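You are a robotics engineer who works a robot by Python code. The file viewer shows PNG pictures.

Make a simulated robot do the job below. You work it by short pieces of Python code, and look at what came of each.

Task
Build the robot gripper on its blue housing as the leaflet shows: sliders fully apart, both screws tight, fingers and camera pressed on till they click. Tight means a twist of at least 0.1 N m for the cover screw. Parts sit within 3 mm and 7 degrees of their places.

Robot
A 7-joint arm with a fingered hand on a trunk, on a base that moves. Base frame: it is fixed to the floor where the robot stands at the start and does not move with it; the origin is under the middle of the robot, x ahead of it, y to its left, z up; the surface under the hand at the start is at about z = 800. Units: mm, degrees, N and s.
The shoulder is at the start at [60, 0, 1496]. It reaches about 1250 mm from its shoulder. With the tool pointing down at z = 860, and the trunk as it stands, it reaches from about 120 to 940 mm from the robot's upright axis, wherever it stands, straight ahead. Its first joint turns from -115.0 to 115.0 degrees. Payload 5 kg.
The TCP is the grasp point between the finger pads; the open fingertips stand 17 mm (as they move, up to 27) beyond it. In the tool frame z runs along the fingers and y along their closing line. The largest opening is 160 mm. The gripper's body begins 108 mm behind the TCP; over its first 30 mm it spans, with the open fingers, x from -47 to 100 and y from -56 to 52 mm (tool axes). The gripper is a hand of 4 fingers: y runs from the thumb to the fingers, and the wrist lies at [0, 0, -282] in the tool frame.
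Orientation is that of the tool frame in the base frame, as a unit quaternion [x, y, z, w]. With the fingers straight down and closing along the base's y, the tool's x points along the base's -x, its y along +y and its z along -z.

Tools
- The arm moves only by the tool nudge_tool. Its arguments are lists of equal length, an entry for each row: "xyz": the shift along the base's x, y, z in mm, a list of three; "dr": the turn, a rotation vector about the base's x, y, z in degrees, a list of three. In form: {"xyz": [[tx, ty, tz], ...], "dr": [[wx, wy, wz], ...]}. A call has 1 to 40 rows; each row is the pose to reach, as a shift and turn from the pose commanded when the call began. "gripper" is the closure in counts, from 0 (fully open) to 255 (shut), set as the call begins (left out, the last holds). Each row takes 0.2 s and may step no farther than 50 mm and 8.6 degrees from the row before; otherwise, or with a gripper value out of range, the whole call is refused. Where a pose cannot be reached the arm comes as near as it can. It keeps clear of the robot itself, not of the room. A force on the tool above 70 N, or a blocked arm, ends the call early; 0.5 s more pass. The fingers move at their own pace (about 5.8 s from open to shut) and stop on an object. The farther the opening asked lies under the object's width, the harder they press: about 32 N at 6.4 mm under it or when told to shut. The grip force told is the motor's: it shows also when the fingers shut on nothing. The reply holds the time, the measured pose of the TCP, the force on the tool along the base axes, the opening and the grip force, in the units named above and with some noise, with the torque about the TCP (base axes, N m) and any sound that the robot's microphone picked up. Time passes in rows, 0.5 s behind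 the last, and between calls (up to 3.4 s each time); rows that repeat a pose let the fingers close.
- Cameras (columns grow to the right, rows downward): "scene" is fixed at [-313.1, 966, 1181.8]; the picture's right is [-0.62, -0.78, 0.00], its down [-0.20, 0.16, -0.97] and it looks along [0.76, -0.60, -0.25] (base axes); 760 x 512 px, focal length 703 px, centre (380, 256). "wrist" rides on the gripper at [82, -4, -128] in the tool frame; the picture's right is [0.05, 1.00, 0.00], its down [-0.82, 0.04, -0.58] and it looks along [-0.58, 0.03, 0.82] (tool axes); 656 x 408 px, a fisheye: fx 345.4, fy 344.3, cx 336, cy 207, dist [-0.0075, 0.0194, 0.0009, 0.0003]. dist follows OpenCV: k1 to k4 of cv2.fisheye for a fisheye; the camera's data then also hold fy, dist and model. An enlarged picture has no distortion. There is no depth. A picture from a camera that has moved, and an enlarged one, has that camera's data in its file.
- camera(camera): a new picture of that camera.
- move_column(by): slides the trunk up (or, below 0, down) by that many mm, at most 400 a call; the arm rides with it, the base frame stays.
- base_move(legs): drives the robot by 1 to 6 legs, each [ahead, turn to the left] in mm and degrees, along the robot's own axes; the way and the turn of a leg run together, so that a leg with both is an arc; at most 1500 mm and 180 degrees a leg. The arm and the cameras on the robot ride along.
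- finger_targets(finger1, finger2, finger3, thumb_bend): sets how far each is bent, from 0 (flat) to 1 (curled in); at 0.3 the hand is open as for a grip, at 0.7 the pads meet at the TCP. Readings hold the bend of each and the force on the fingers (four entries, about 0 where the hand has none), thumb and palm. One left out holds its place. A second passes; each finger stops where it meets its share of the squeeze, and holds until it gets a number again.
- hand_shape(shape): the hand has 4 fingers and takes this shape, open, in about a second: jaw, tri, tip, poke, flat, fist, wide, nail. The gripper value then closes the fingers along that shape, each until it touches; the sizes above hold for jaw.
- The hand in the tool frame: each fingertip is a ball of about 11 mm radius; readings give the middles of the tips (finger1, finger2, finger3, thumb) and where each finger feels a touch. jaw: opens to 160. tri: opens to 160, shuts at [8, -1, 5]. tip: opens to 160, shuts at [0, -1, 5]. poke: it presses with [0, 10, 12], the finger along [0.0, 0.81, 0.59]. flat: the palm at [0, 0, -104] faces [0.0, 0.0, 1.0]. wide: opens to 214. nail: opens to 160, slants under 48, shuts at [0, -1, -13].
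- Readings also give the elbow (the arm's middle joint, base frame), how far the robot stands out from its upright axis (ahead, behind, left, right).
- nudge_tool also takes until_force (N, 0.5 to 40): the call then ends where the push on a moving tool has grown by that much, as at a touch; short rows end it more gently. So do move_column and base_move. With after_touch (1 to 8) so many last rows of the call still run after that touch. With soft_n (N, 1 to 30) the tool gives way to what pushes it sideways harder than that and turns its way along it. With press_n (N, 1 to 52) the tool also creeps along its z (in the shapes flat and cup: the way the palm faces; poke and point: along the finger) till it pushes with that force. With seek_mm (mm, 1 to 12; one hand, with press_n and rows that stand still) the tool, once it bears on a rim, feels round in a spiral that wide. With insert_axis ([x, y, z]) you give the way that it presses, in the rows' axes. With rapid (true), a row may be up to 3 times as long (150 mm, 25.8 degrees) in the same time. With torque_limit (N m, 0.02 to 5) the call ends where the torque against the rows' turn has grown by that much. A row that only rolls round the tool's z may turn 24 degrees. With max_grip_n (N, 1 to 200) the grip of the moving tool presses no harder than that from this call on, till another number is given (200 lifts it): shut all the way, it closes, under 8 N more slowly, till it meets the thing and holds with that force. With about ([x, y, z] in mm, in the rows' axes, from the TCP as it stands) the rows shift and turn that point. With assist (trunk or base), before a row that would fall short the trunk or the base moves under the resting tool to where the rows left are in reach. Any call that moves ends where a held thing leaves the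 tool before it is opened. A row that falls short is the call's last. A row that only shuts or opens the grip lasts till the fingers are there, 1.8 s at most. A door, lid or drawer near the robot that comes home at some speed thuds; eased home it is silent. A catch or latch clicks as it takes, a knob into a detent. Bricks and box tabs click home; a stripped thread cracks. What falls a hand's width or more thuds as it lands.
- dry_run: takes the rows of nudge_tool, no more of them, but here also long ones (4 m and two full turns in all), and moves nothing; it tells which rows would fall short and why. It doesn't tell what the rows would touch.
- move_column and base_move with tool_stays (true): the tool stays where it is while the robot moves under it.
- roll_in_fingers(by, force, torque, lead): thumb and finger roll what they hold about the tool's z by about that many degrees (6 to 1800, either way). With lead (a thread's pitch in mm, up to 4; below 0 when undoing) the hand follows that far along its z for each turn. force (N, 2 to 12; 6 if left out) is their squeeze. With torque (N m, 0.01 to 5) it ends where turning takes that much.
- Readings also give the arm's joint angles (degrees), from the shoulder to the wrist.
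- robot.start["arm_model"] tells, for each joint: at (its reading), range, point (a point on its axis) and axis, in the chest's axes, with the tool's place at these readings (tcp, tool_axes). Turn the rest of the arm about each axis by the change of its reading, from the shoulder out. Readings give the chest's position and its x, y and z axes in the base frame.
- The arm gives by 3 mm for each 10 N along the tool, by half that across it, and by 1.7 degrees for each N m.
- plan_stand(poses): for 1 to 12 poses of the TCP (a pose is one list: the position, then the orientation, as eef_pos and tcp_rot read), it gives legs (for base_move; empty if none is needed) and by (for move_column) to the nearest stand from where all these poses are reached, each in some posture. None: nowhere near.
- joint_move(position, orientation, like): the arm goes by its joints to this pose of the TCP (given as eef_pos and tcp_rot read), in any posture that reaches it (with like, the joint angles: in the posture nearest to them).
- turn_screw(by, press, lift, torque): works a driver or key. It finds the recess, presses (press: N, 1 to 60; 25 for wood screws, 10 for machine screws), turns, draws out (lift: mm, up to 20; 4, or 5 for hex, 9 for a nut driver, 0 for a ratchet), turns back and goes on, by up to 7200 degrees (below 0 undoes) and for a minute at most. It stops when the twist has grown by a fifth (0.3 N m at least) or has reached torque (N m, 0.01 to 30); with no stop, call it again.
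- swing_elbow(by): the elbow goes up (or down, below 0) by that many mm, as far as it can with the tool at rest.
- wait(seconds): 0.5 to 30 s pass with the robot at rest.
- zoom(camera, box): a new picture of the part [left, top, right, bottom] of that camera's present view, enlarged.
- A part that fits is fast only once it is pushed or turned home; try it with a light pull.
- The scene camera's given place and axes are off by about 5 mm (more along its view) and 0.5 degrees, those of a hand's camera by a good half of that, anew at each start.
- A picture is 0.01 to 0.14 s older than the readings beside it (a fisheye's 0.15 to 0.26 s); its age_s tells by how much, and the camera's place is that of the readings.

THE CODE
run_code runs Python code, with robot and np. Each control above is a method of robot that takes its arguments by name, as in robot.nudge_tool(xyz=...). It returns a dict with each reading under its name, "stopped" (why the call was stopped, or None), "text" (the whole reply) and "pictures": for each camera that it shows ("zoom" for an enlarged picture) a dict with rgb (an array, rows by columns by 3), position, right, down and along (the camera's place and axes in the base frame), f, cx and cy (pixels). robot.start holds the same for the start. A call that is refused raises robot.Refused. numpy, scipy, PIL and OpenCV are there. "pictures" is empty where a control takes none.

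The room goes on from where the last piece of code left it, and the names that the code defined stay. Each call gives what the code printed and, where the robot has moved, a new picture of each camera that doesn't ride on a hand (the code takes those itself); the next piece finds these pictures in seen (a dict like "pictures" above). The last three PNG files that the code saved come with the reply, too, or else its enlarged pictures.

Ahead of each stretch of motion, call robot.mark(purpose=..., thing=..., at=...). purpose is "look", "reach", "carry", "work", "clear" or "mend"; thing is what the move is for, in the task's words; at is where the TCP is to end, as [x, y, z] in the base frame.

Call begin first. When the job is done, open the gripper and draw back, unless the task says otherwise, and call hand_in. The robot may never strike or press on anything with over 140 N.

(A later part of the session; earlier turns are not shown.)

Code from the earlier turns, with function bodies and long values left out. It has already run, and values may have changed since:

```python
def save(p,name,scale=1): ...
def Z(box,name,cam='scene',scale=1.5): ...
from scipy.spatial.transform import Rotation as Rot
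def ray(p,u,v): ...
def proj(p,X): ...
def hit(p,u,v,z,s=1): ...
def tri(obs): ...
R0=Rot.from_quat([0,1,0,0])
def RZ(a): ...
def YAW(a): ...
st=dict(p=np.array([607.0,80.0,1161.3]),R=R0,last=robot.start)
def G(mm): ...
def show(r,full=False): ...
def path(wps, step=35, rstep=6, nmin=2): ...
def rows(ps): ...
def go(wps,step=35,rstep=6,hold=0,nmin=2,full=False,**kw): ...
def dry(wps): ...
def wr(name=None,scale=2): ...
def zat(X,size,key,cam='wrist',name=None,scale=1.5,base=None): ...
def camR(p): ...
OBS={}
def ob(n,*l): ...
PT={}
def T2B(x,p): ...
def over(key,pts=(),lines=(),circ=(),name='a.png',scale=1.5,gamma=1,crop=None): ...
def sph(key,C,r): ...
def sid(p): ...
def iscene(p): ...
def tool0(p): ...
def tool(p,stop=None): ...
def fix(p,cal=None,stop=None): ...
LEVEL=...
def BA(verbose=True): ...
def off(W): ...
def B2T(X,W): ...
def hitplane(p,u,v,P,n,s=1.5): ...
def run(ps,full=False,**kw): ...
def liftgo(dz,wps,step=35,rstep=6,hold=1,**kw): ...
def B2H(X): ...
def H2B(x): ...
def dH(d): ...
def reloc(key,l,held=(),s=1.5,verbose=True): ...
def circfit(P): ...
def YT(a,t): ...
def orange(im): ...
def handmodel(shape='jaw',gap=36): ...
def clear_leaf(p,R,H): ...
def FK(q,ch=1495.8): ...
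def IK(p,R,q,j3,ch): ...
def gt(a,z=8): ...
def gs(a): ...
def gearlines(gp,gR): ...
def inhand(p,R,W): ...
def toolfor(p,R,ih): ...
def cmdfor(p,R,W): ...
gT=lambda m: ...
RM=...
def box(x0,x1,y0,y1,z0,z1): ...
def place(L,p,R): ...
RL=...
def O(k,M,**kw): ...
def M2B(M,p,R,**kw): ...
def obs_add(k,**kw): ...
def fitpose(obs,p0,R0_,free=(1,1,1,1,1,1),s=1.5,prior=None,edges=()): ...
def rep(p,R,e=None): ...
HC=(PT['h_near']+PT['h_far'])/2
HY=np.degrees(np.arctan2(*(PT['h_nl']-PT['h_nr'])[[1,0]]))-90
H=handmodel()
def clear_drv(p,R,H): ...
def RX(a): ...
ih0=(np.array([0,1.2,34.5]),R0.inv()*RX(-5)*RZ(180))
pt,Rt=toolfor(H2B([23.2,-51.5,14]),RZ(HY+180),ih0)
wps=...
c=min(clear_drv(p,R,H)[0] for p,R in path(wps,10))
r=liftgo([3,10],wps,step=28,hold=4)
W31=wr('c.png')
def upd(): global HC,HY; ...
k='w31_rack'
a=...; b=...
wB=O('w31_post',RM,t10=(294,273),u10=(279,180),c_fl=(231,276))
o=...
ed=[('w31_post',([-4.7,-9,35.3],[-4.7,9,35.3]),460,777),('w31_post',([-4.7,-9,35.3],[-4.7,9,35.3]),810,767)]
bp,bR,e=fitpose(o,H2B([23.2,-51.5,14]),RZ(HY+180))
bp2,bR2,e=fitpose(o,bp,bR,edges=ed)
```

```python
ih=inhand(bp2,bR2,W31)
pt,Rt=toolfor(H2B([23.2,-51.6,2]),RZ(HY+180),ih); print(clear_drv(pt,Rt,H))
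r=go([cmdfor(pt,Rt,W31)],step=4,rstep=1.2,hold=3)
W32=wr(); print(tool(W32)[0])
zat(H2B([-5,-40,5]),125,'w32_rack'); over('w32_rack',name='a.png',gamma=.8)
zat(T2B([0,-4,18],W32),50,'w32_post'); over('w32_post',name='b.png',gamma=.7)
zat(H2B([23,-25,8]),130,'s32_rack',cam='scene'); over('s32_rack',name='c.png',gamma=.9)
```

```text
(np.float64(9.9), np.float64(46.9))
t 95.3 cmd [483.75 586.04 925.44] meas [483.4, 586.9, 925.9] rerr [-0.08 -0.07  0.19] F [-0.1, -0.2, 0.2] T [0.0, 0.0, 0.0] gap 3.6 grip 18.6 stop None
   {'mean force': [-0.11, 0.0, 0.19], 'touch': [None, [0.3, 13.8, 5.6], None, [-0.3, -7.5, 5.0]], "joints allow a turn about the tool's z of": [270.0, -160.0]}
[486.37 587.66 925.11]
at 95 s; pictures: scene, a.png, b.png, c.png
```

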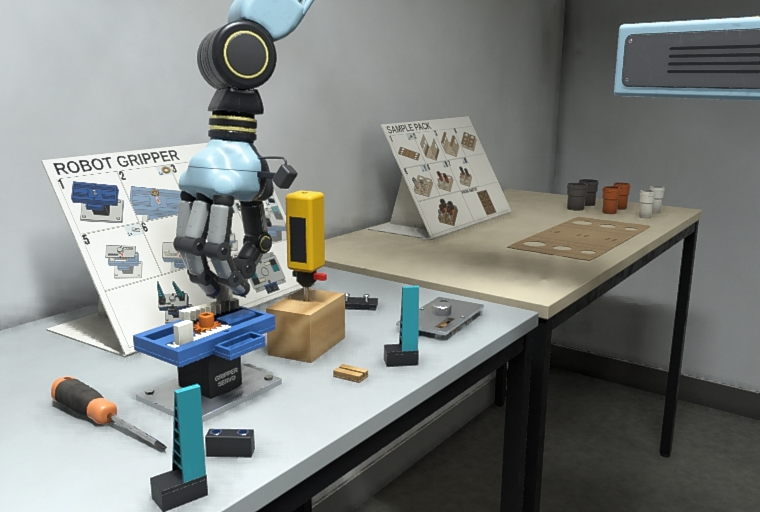

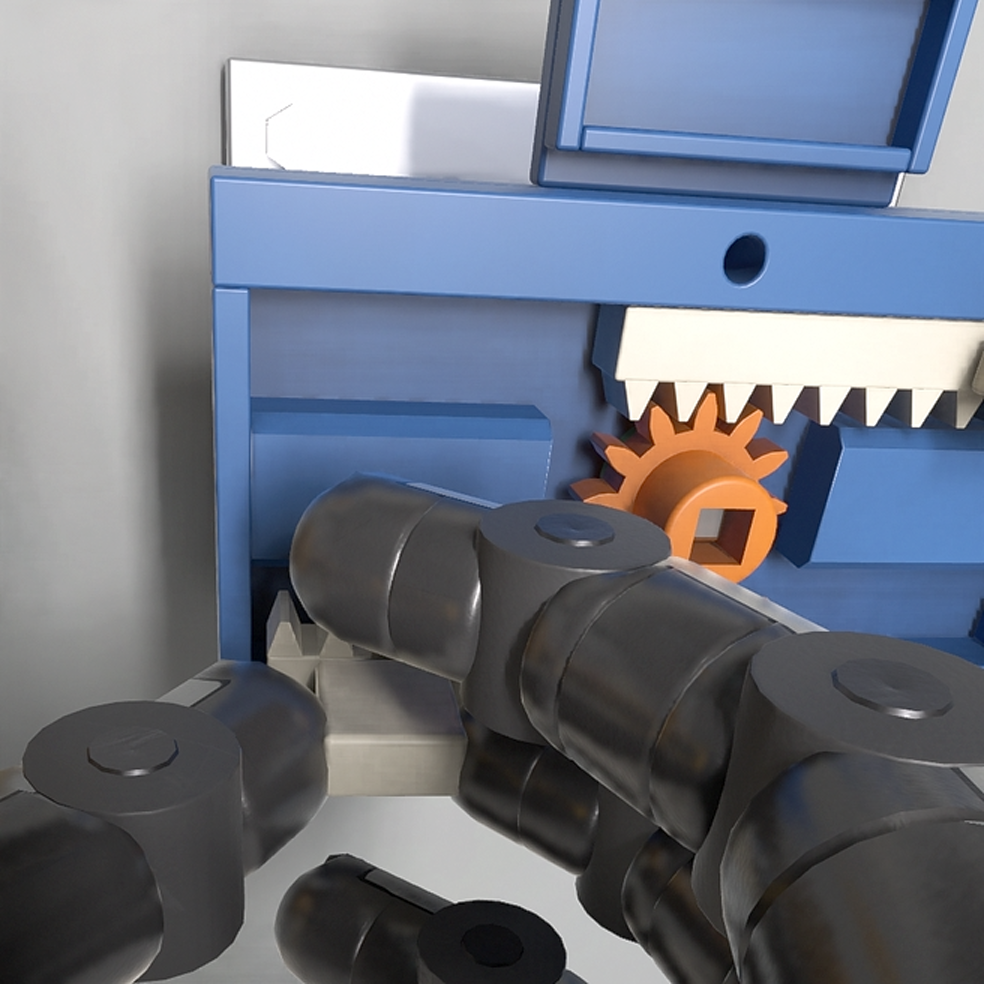

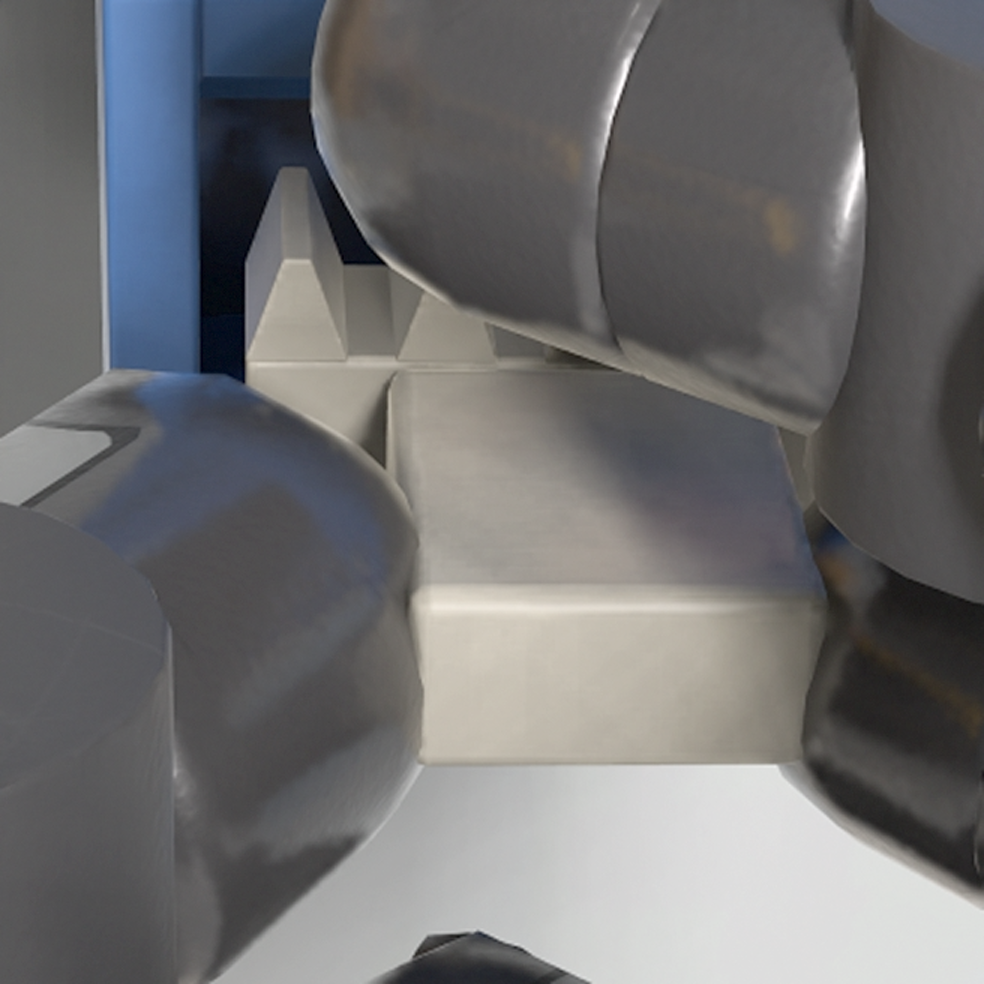

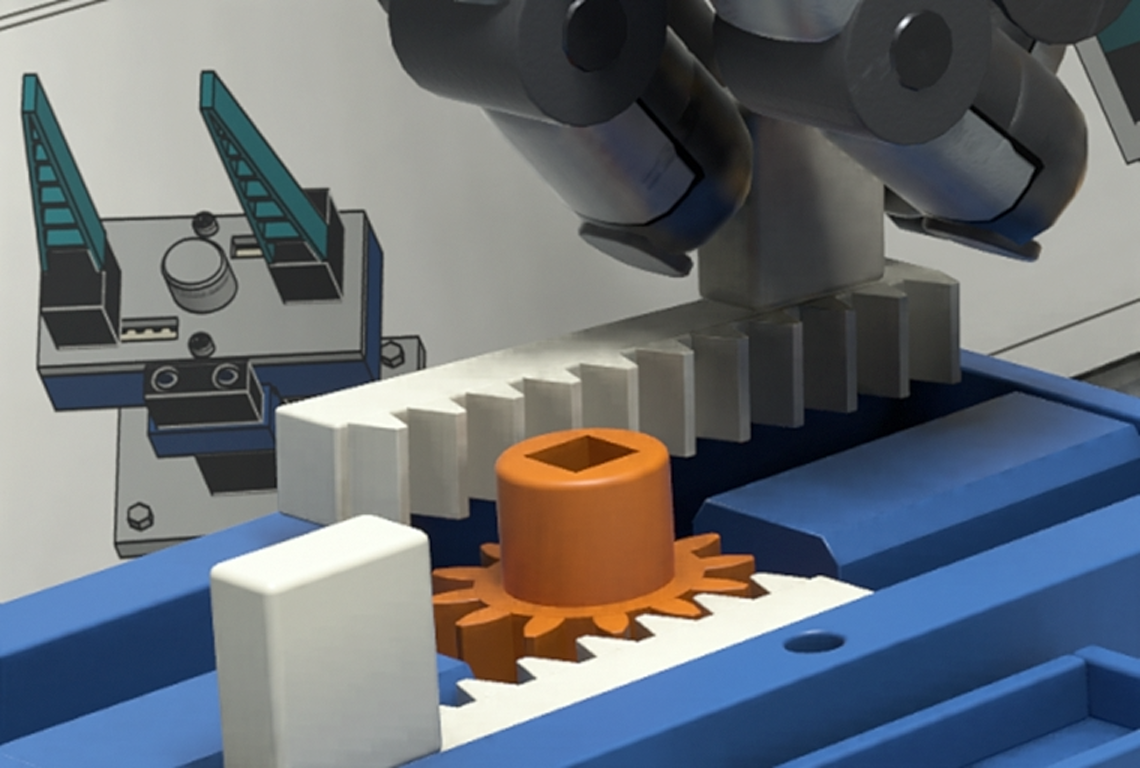

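```python
reloc('w32_rack',[('h_near',746,260),('h_nr',208,179),('blkR_n',550,440),('blkR_c',550,420),('blkL_n',840,448),('blkL_f',808,562)])
wB=O('w32_post',RM,t10=(297,260),u10=(294,168),c_fl=(246,262))
o=wB+O('s32_rack',RM,t0=(402,428),t1=(461,413),u1=(464,517),t4=(633,368),u5=(691,455),u6=(745,441),u7=(799,426),u8=(852,411),u9=(904,397),u10=(956,382),t10=(954,283),b_nr=(276,410),b_fr=(334,427),c_nr=(278,513))
ed=[('w32_post',([-4.7,-9,35.3],[-4.7,9,35.3]),435,764),('w32_post',([-4.7,-9,35.3],[-4.7,9,35.3]),790,763)]
bp,bR,e=fitpose(o,bp,bR,edges=ed); rep(bp,RZ(180)*bR,e)
a,b,e=fitpose(o[3:],bp,bR,prior=[.5,.5,.5,20,20,20]); rep(a,RZ(180)*b,e)
print([B2H(bp+bR.apply(RM[k])) for k in ('c_nr','c_nl','u1','u2')]); print(st['last']['fingertips'],st['last']['finger forces'])
```

```text
reloc [-0.03  0.28  0.38  0.05 -0.03 -0.01] res [0.37 0.2  0.1  0.16 0.35 0.2 ] tool [486.34 587.94 925.5 ] cmd-tool [-2.58 -1.9  -0.06]
[ 24.17 -49.5    1.12] [ 0.83 -0.83 -3.37] [ 0.23  0.23  0.24  0.23  0.27  0.2   0.28  0.13  0.02  0.02  0.06  0.03  0.09  0.24  0.35  0.07  0.21 -0.17 -0.26]
[ 24.44 -49.75   1.15] [ 0.68  0.03 -3.29] [0.16 0.19 0.24 0.21 0.16 0.03 0.04 0.06 0.02 0.08 0.24 0.25 0.13 0.18]
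[array([28.45, 18.14,  5.32]), array([ 29.6 , -66.73,   0.22]), array([12.91,  5.72,  4.58]), array([13.02, -2.11,  4.12])]
[[30.2, -0.6, 2.5], [-0.4, 20.7, 6.6], [-29.9, -3.5, 3.1], [0.0, -17.3, 3.7]] [0.1, 11.6, 0.0, 0.0, 11.5, 0.1]
at 95 s; pictures: none, as the robot has not moved
```

```python
ih=inhand(bp,Rot.from_rotvec(dH([0,.4,0]),degrees=True)*bR,W32)
pt,Rt=toolfor(H2B([23.1,-51.5,1.6]),RZ(HY+180),ih)
r=go([cmdfor(pt,Rt,W32)],step=2,rstep=1.2,hold=3); print(r['fingertips'])
W33=wr(); print(tool(W33)[0])
zat(H2B([-5,-40,5]),125,'w33_rack'); over('w33_rack',name='a.png',gamma=.8)
zat(T2B([0,-4,18],W33),50,'w33_post'); over('w33_post',name='b.png',gamma=.7)
zat(H2B([23,-25,8]),130,'s33_rack',cam='scene'); over('s33_rack',name='c.png',gamma=.9)
```

```text
t 97.0 cmd [481.92 585.57 926.24] meas [481.0, 586.7, 924.9] rerr [-0.15  0.06  0.09] F [0.1, -0.6, -0.1] T [0.02, 0.01, 0.0] gap 3.6 grip 18.2 stop None
   {'mean force': [0.31, 0.64, 0.15], 'touch': [None, [-0.1, 12.9, 5.7], None, [0.2, -7.3, 5.5]], "joints allow a turn about the tool's z of": [270.0, -170.0]}
[[30.2, -0.6, 2.5], [-0.4, 20.7, 6.6], [-29.9, -3.5, 3.1], [0.0, -17.3, 3.7]]
[484.48 587.26 925.89]
at 97 s; pictures: scene, a.png, b.png, c.png
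```

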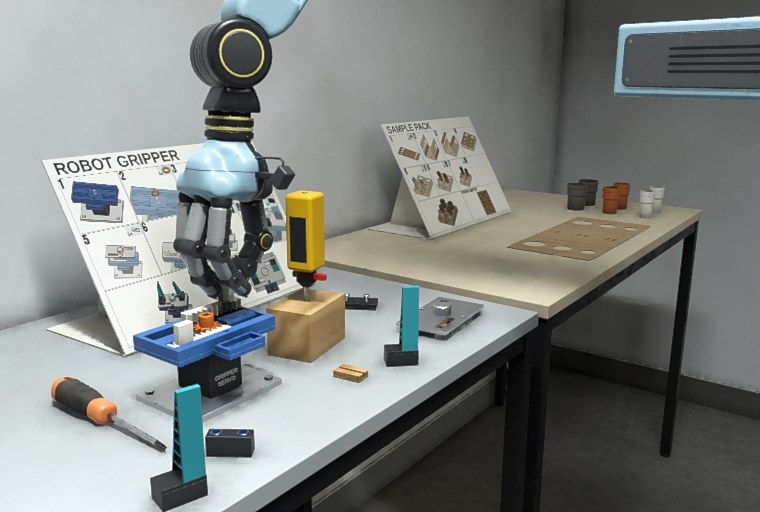

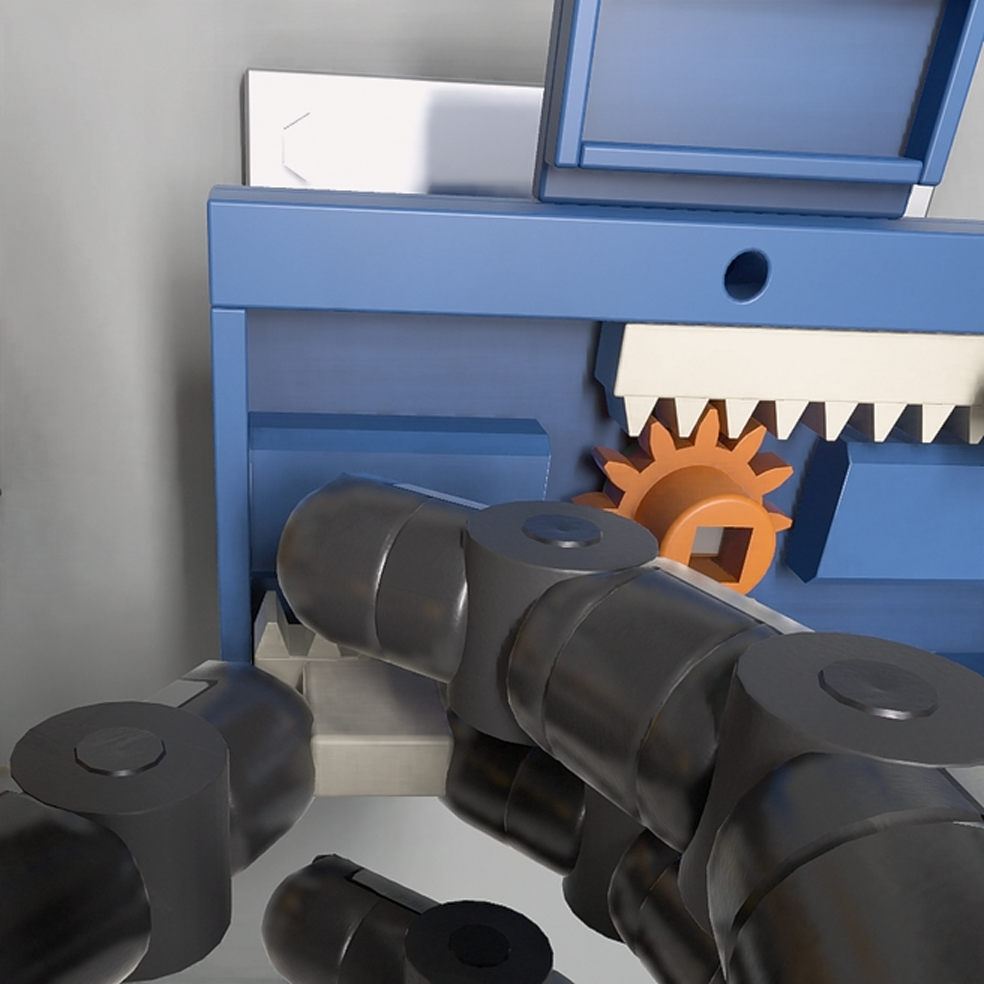

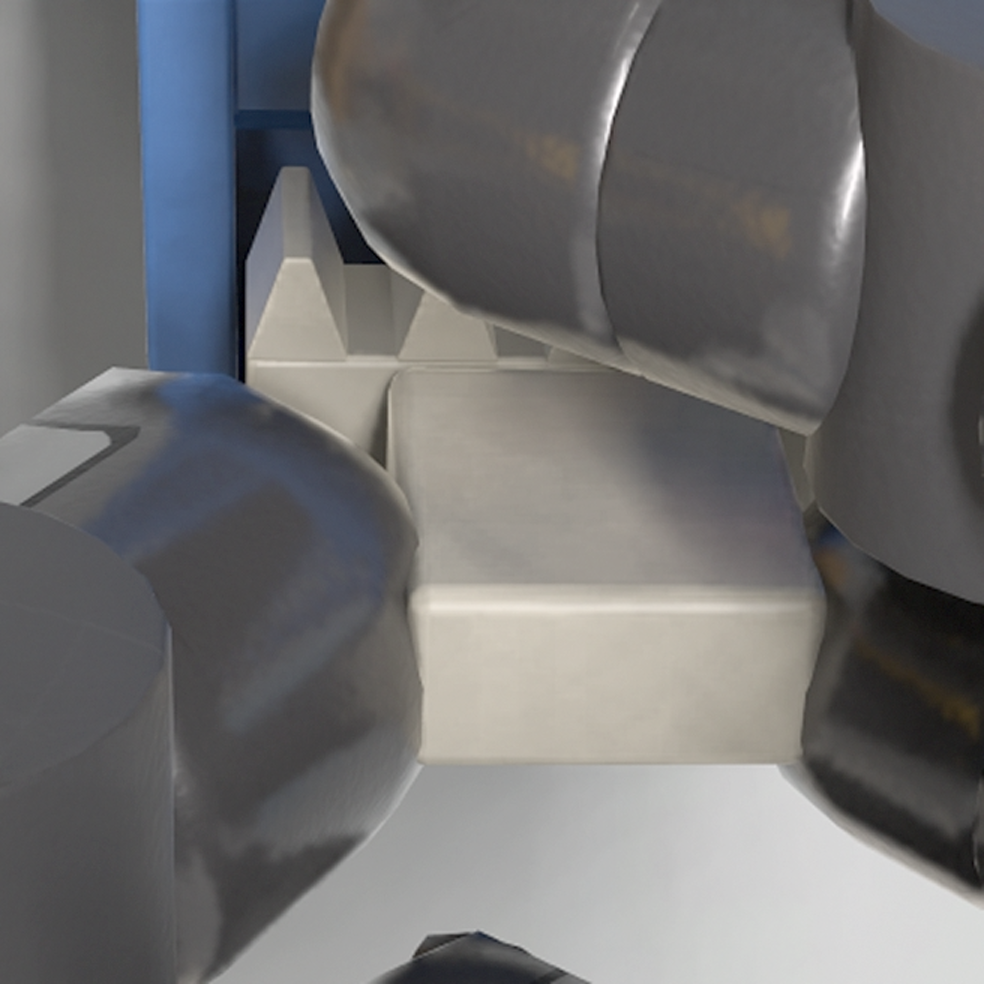

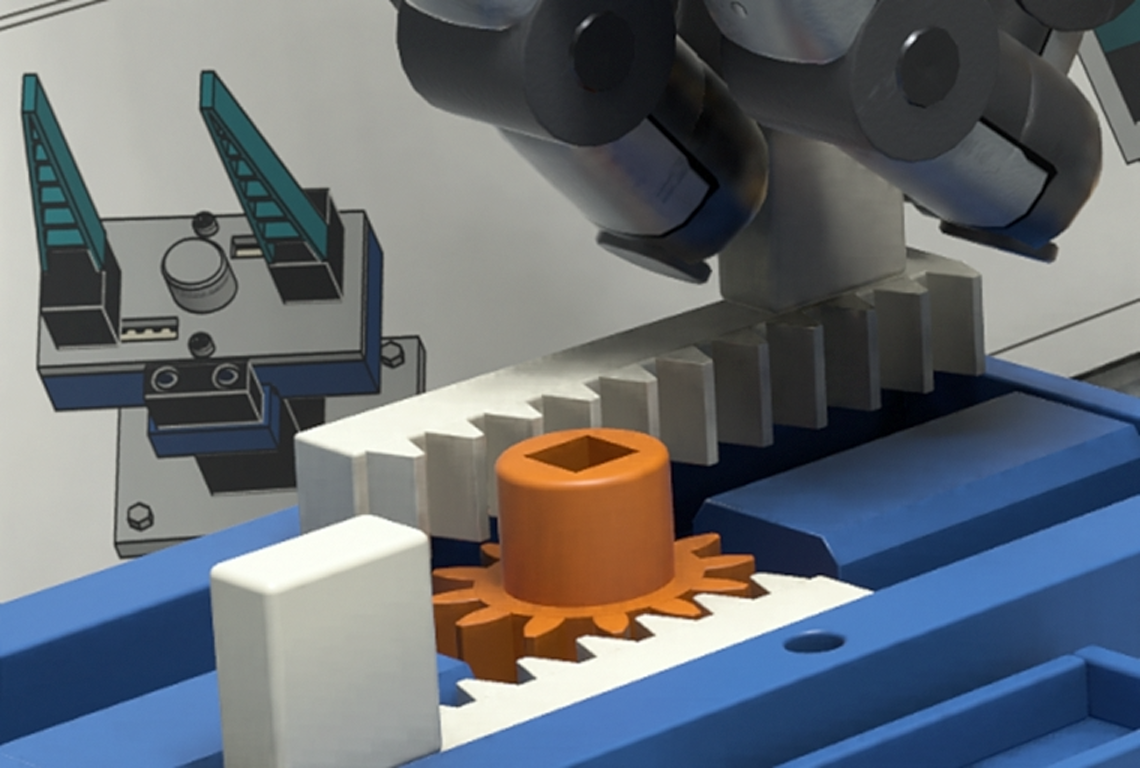

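```python
reloc('w33_rack',[('h_near',747,276),('h_nr',206,200),('blkR_n',550,456),('blkR_c',549,435),('blkL_n',849,462),('blkL_f',816,578)])
wB=O('w33_post',RM,t10=(297,259),u10=(294,167),c_fl=(246,261))
o=wB+O('s33_rack',RM,t0=(421,456),t1=(480,436),u1=(485,540),t4=(652,380),u5=(714,463),u6=(769,445),u7=(823,427),u8=(876,409),u9=(929,391),u10=(981,374),t10=(976,275),b_nr=(294,436),b_fr=(352,456)) 
ed=[('w33_post',([-4.7,-9,35.3],[-4.7,9,35.3]),435,764),('w33_post',([-4.7,-9,35.3],[-4.7,9,35.3]),790,763)]
bp,bR,e=fitpose(o,bp,bR,edges=ed); rep(bp,RZ(180)*bR,e)
print([B2H(bp+bR.apply(RM[k])) for k in ('c_nr','c_nl','u1','u2')])
e=B2H(bp)-[23.2,-51.6,0]; ey=(RZ(180-HY)*bR).as_euler('ZYX',degrees=True)[0]
if np.hypot(e[0],e[1])<1 and abs(ey)<.7:
    p0=st['p']+dH([-e[0]*.8,-e[1]*.8,0]); R_=RZ(-ey*.7)*st['R']
    r=run([(p0+[0,0,-z],R_) for z in (0,.3,1,2,3,4.5,6.5,8.5,10.5,12,13.2,14.2,15,15.5)],until_force=3.5); print(r['finger forces'])
    W34=wr(); print(tool(W34)[0])
    zat(T2B([0,-4,18],W34),50,'w34_post'); over('w34_post',name='b.png',gamma=.7)
    zat(H2B([23,-25,8]),130,'s34_rack',cam='scene'); over('s34_rack',name='c.png',gamma=.9)
```

```text
reloc [-0.63 -0.07  0.21  0.03  0.   -0.06] res [0.13 0.1  0.09 0.05 0.24 0.17] tool [483.85 587.19 926.1 ] cmd-tool [-1.94 -1.62  0.15]
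[ 22.18 -51.51   1.48] [-0.12  0.06 -0.3 ] [ 0.23  0.18  0.27  0.25  0.17  0.15  0.15  0.12  0.07  0.03  0.04  0.05  0.02  0.18  0.3   0.06 -0.17 -0.2 ]
[array([27.51, 16.18,  2.14]), array([ 27.34, -68.85,   1.6 ]), array([11.79,  3.98,  1.81]), array([11.77, -3.86,  1.77])]
at 97 s; pictures: none, as the robot has not moved
```

```python
p0=st['p']+dH([1.0,-.05,0]); R_=RZ(.1)*st['R']
r=run([(p0+[0,0,-z],R_) for z in (0,0,.3,1,2,3,4.5,6.5,8.5,10.5,12,13.2,14.2,15,15.5)],until_force=3.5); print(r['finger forces'])
W34=wr(); print(tool(W34)[0])
zat(T2B([0,-4,18],W34),50,'w34_post'); over('w34_post',name='b.png',gamma=.7)
zat(H2B([23,-25,8]),130,'s34_rack',cam='scene'); over('s34_rack',name='c.png',gamma=.9)
```

```text
t 100.9 cmd [482.7 586.9 910.9] meas [482.7, 586.9, 910.9] rerr [-0.17  0.18 -0.01] F [-0.2, -0.7, 2.4] T [-0.02, -0.02, 0.0] gap 3.5 grip 18.2 stop stopped in row 15: the force on the tool changed by as much as was asked; the commanded pose now lies on the row's line, as far along as the tool got
   {'touch': [None, [-0.8, 13.2, 5.6], None, [0.3, -7.0, 4.5]], "joints allow a turn about the tool's z of": [270.0, -170.0], 'stopped in row 15': "the force on the tool changed by as much as was asked; the commanded pose now lies on the row's line, as far along as the tool got"}
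[0.0, 12.1, 0.0, 0.0, 12.1, 0.0]
[485.54 586.46 910.51]
at 101 s; pictures: scene, b.png, c.png
```

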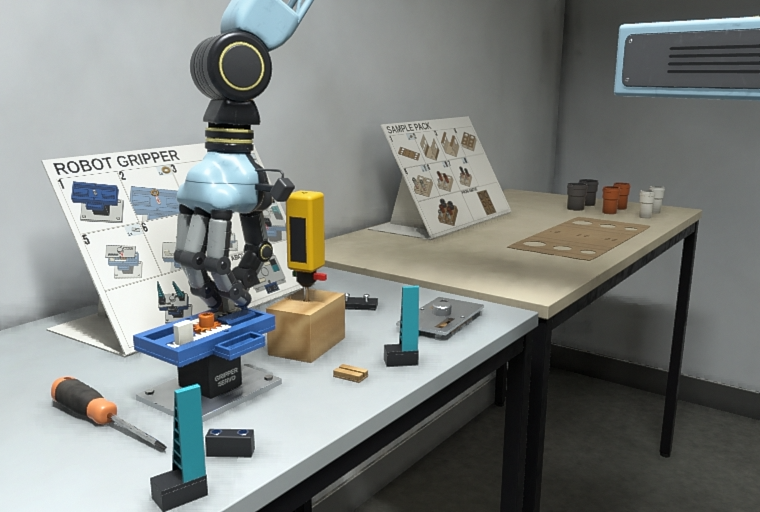

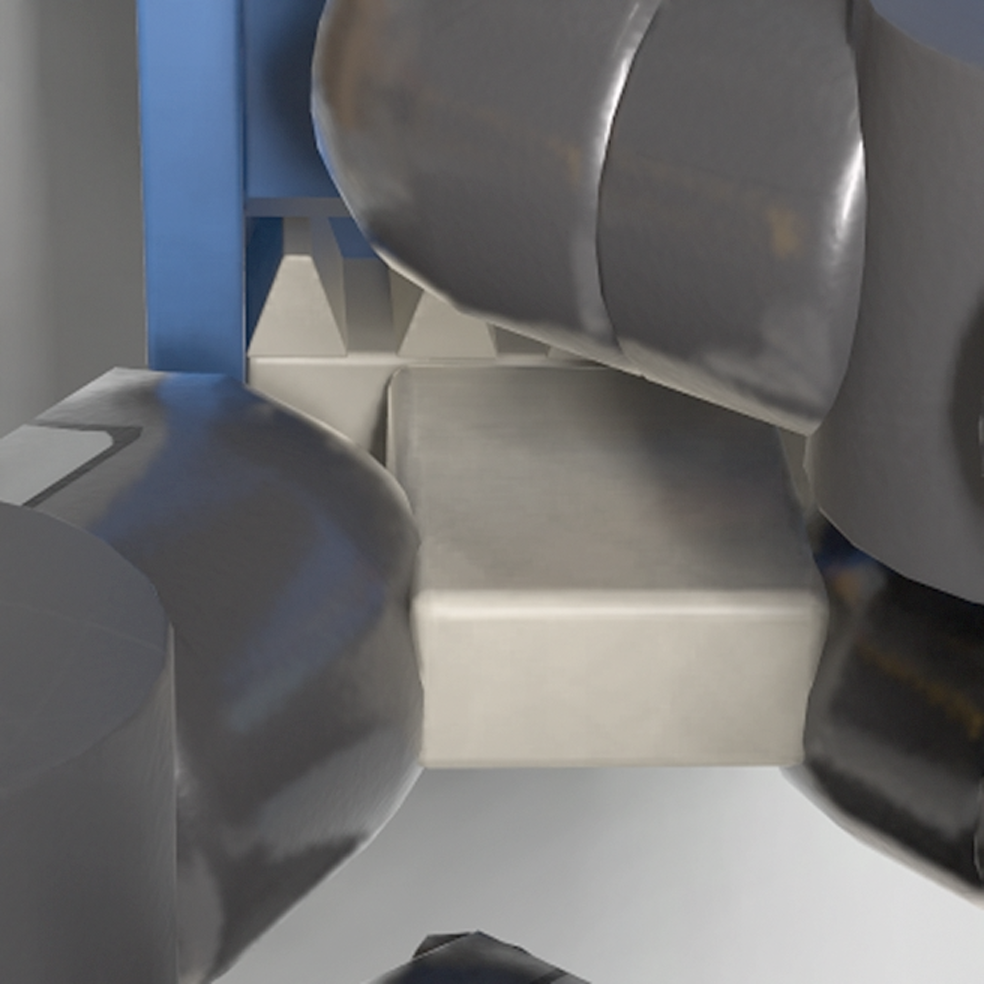

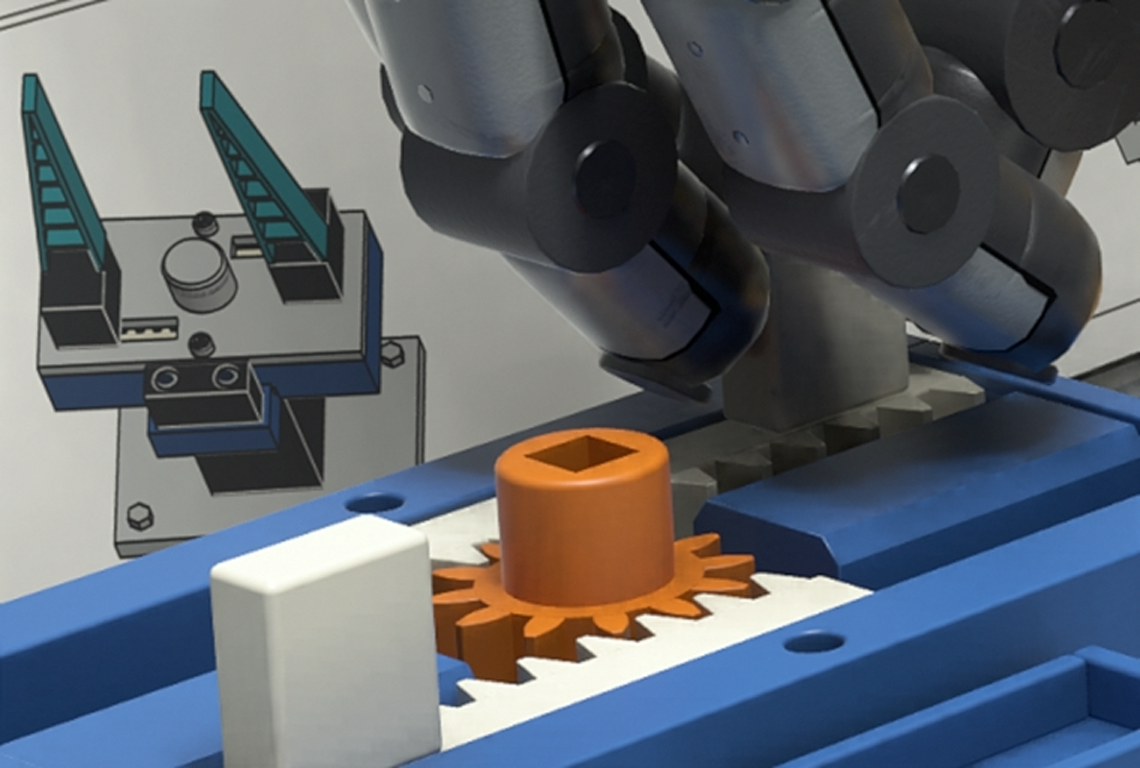

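```python
robot.mark(purpose='clear',thing='far slider',at=[480,595,965])
p0=st['p'].copy()
r=run([(p0+[0,0,z],st['R']) for z in (0.2,.4,.5,.6,.6,1,3,8,18,33)]+[(p0+[-3,8,52],st['R'])],gripper=G(33))
zat(H2B([0,0,5]),170,'s35',cam='scene'); over('s35',name='a.png',lines=place(RL,H2B([23.3,-51.7,-12.9]),RZ(HY+180)))
zat([455,233,820],170,'s35_cover',cam='scene'); over('s35_cover',name='b.png')
W35=wr(); zat(H2B([0,0,0]),140,'w35'); over('w35',name='c.png')
cc=(PT['cv_h1']+PT['cv_h2'])/2; d=PT['cv_nl']+PT['cv_fl']-PT['cv_nr']-PT['cv_fr']; cy=np.degrees(np.arctan2(d[1],d[0]))-90; print(cc,cy)
C2=lambda X: RZ(-cy).apply(X-cc)
for n_ in LEVEL[0]: print(n_,C2(PT[n_]))
p=fix('w1_cover')
print('slots',[C2(hit(p,u,v,cc[2],1.5)) for u,v in [(609,365),(814,392),(820,446),(622,420),(368,525),(385,571),(575,597)]])
X,e=tri([(p,556,494,1.5),(fix('pB'),843,165,1.5)]); print(C2(X),e)
```

```text
t 104.6 cmd [479.7 594.9 962.9] meas [480.4, 594.7, 963.3] rerr [ 0.07  0.09 -0.01] F [-0.7, 0.0, 0.1] T [-0.03, -0.03, 0.02] gap 33.3 grip 0.1 stop None
   {"joints allow a turn about the tool's z of": [270.0, -170.0]}
[455.73 233.01 815.75] 21.216704702924076
cv_h1 [-35.46   0.05  -0.  ]
cv_h2 [35.46 -0.05  0.  ]
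cv_nl [-41.63  74.47   0.1 ]
cv_fl [41.9  74.6  -0.14]
cv_fr [ 41.89 -74.47  -0.11]
cv_nr [-41.62 -74.31  -0.09]
slots [array([-28.95,  12.41,   0.  ]), array([-29.13,  63.54,   0.  ]), array([-16.86,  63.01,   0.  ]), array([-16.78,  12.56,   0.  ]), array([ 17.05, -62.88,   0.  ]), array([ 28.56, -62.5 ,   0.  ]), array([ 29.2 , -11.77,   0.  ])]
[ 0.52 -0.72 14.17] [0.24, 0.24]
at 105 s; pictures: scene, a.png, b.png, c.png
```

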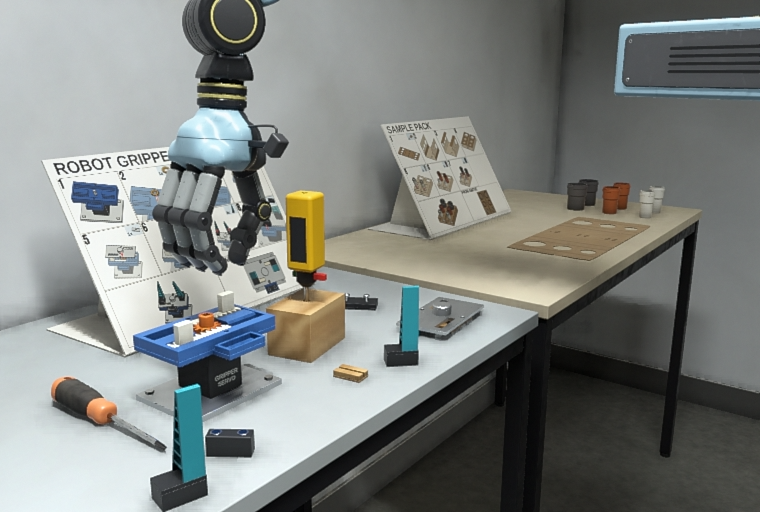

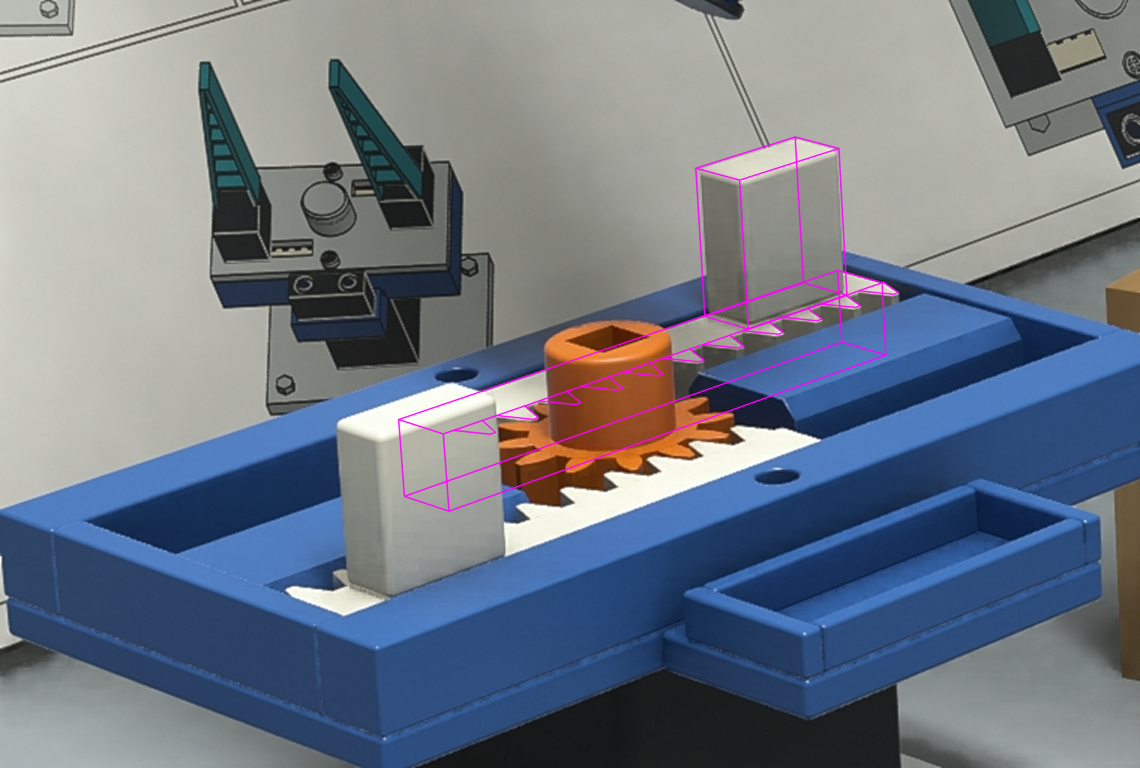

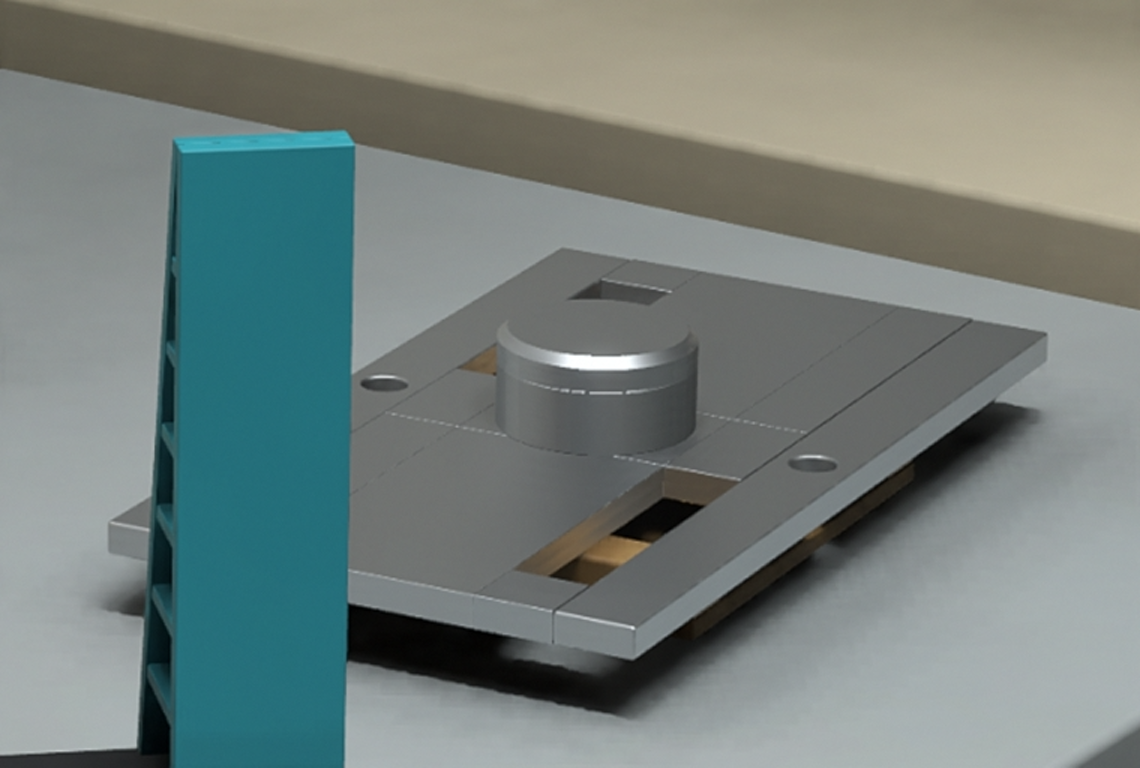

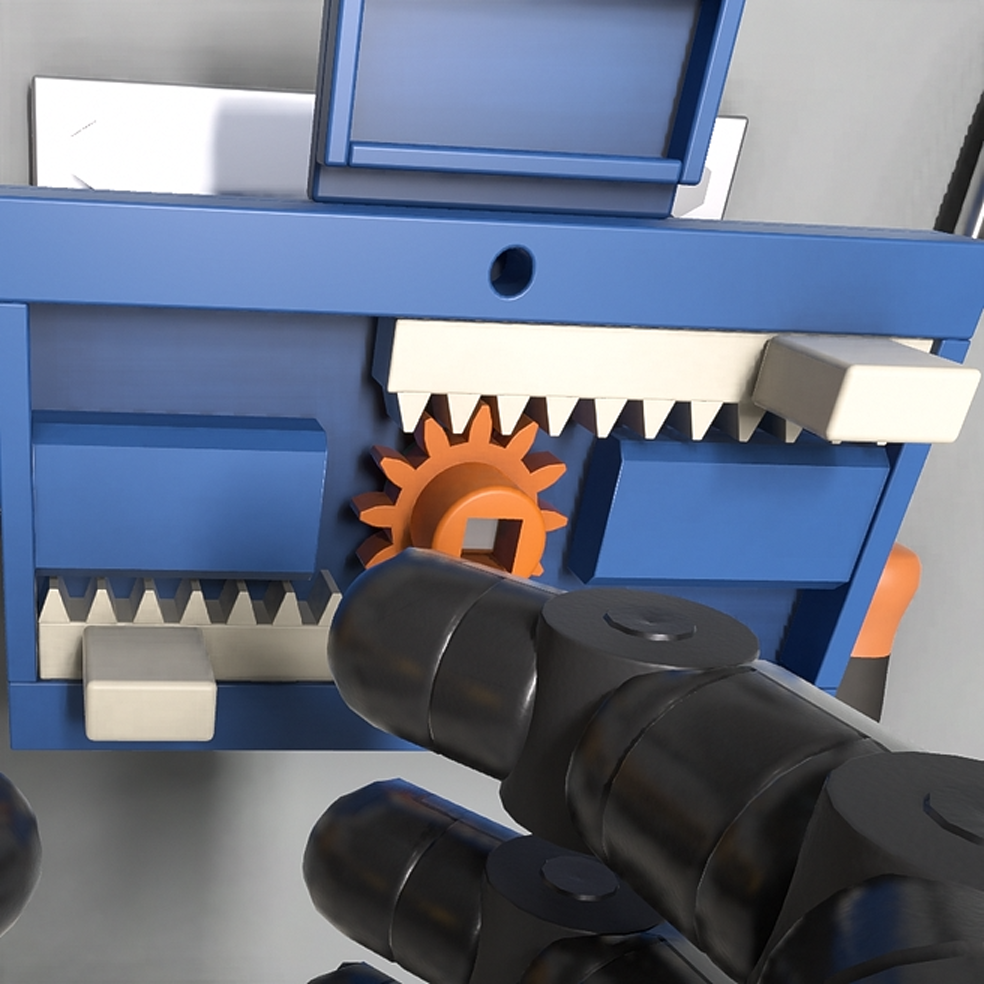

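```python
robot.mark(purpose='reach',thing='cover',at=[float(cc[0]),float(cc[1]),835])
yc=cy-68
wps=[([468,600,1040],YAW(10)),([450,540,1075],YAW(-2)),([440,380,1075],YAW(-30)),([450,265,1000],YAW(yc)),(cc+[-2,0,58],YAW(yc))]
print(min(clear_drv(p,R,handmodel(gap=50))[0] for p,R in path(wps,10))); dry(wps)
r=go(wps,step=36,hold=3,gripper=G(48)); print(r['joint angles'])
W36=wr('a.png'); print(tool(W36)[0])
zat(cc+[-10,10,0],150,'w36_cover'); over('w36_cover',name='b.png',pts=[PT[n_] for n_ in LEVEL[0]])
zat([601,294,821],70,'w36_screws',name='c.png');
```

```text
24.0
every row is in reach
fingertips at the last pose, as now bent (base frame): [[453.0, 273.0, 868.0], [474.0, 251.0, 868.0], [494.0, 229.0, 868.0], [432.0, 212.0, 870.0]]
t 108.8 cmd [453.73 233.01 873.75] meas [453.9, 233.0, 873.3] rerr [-0.05 -0.11  0.12] F [-0.5, 0.0, 0.9] T [-0.01, 0.0, 0.0] gap 47.6 grip 0.0 stop None
   {'mean force': [0.12, -0.21, -0.15], "joints allow a turn about the tool's z of": [280.0, -250.0]}
[-31.5, 52.3, -0.8, 128.6, -28.5, -1.1, 16.2]
[454.75 233.11 873.76]
at 109 s; pictures: scene, a.png, b.png, c.png
```

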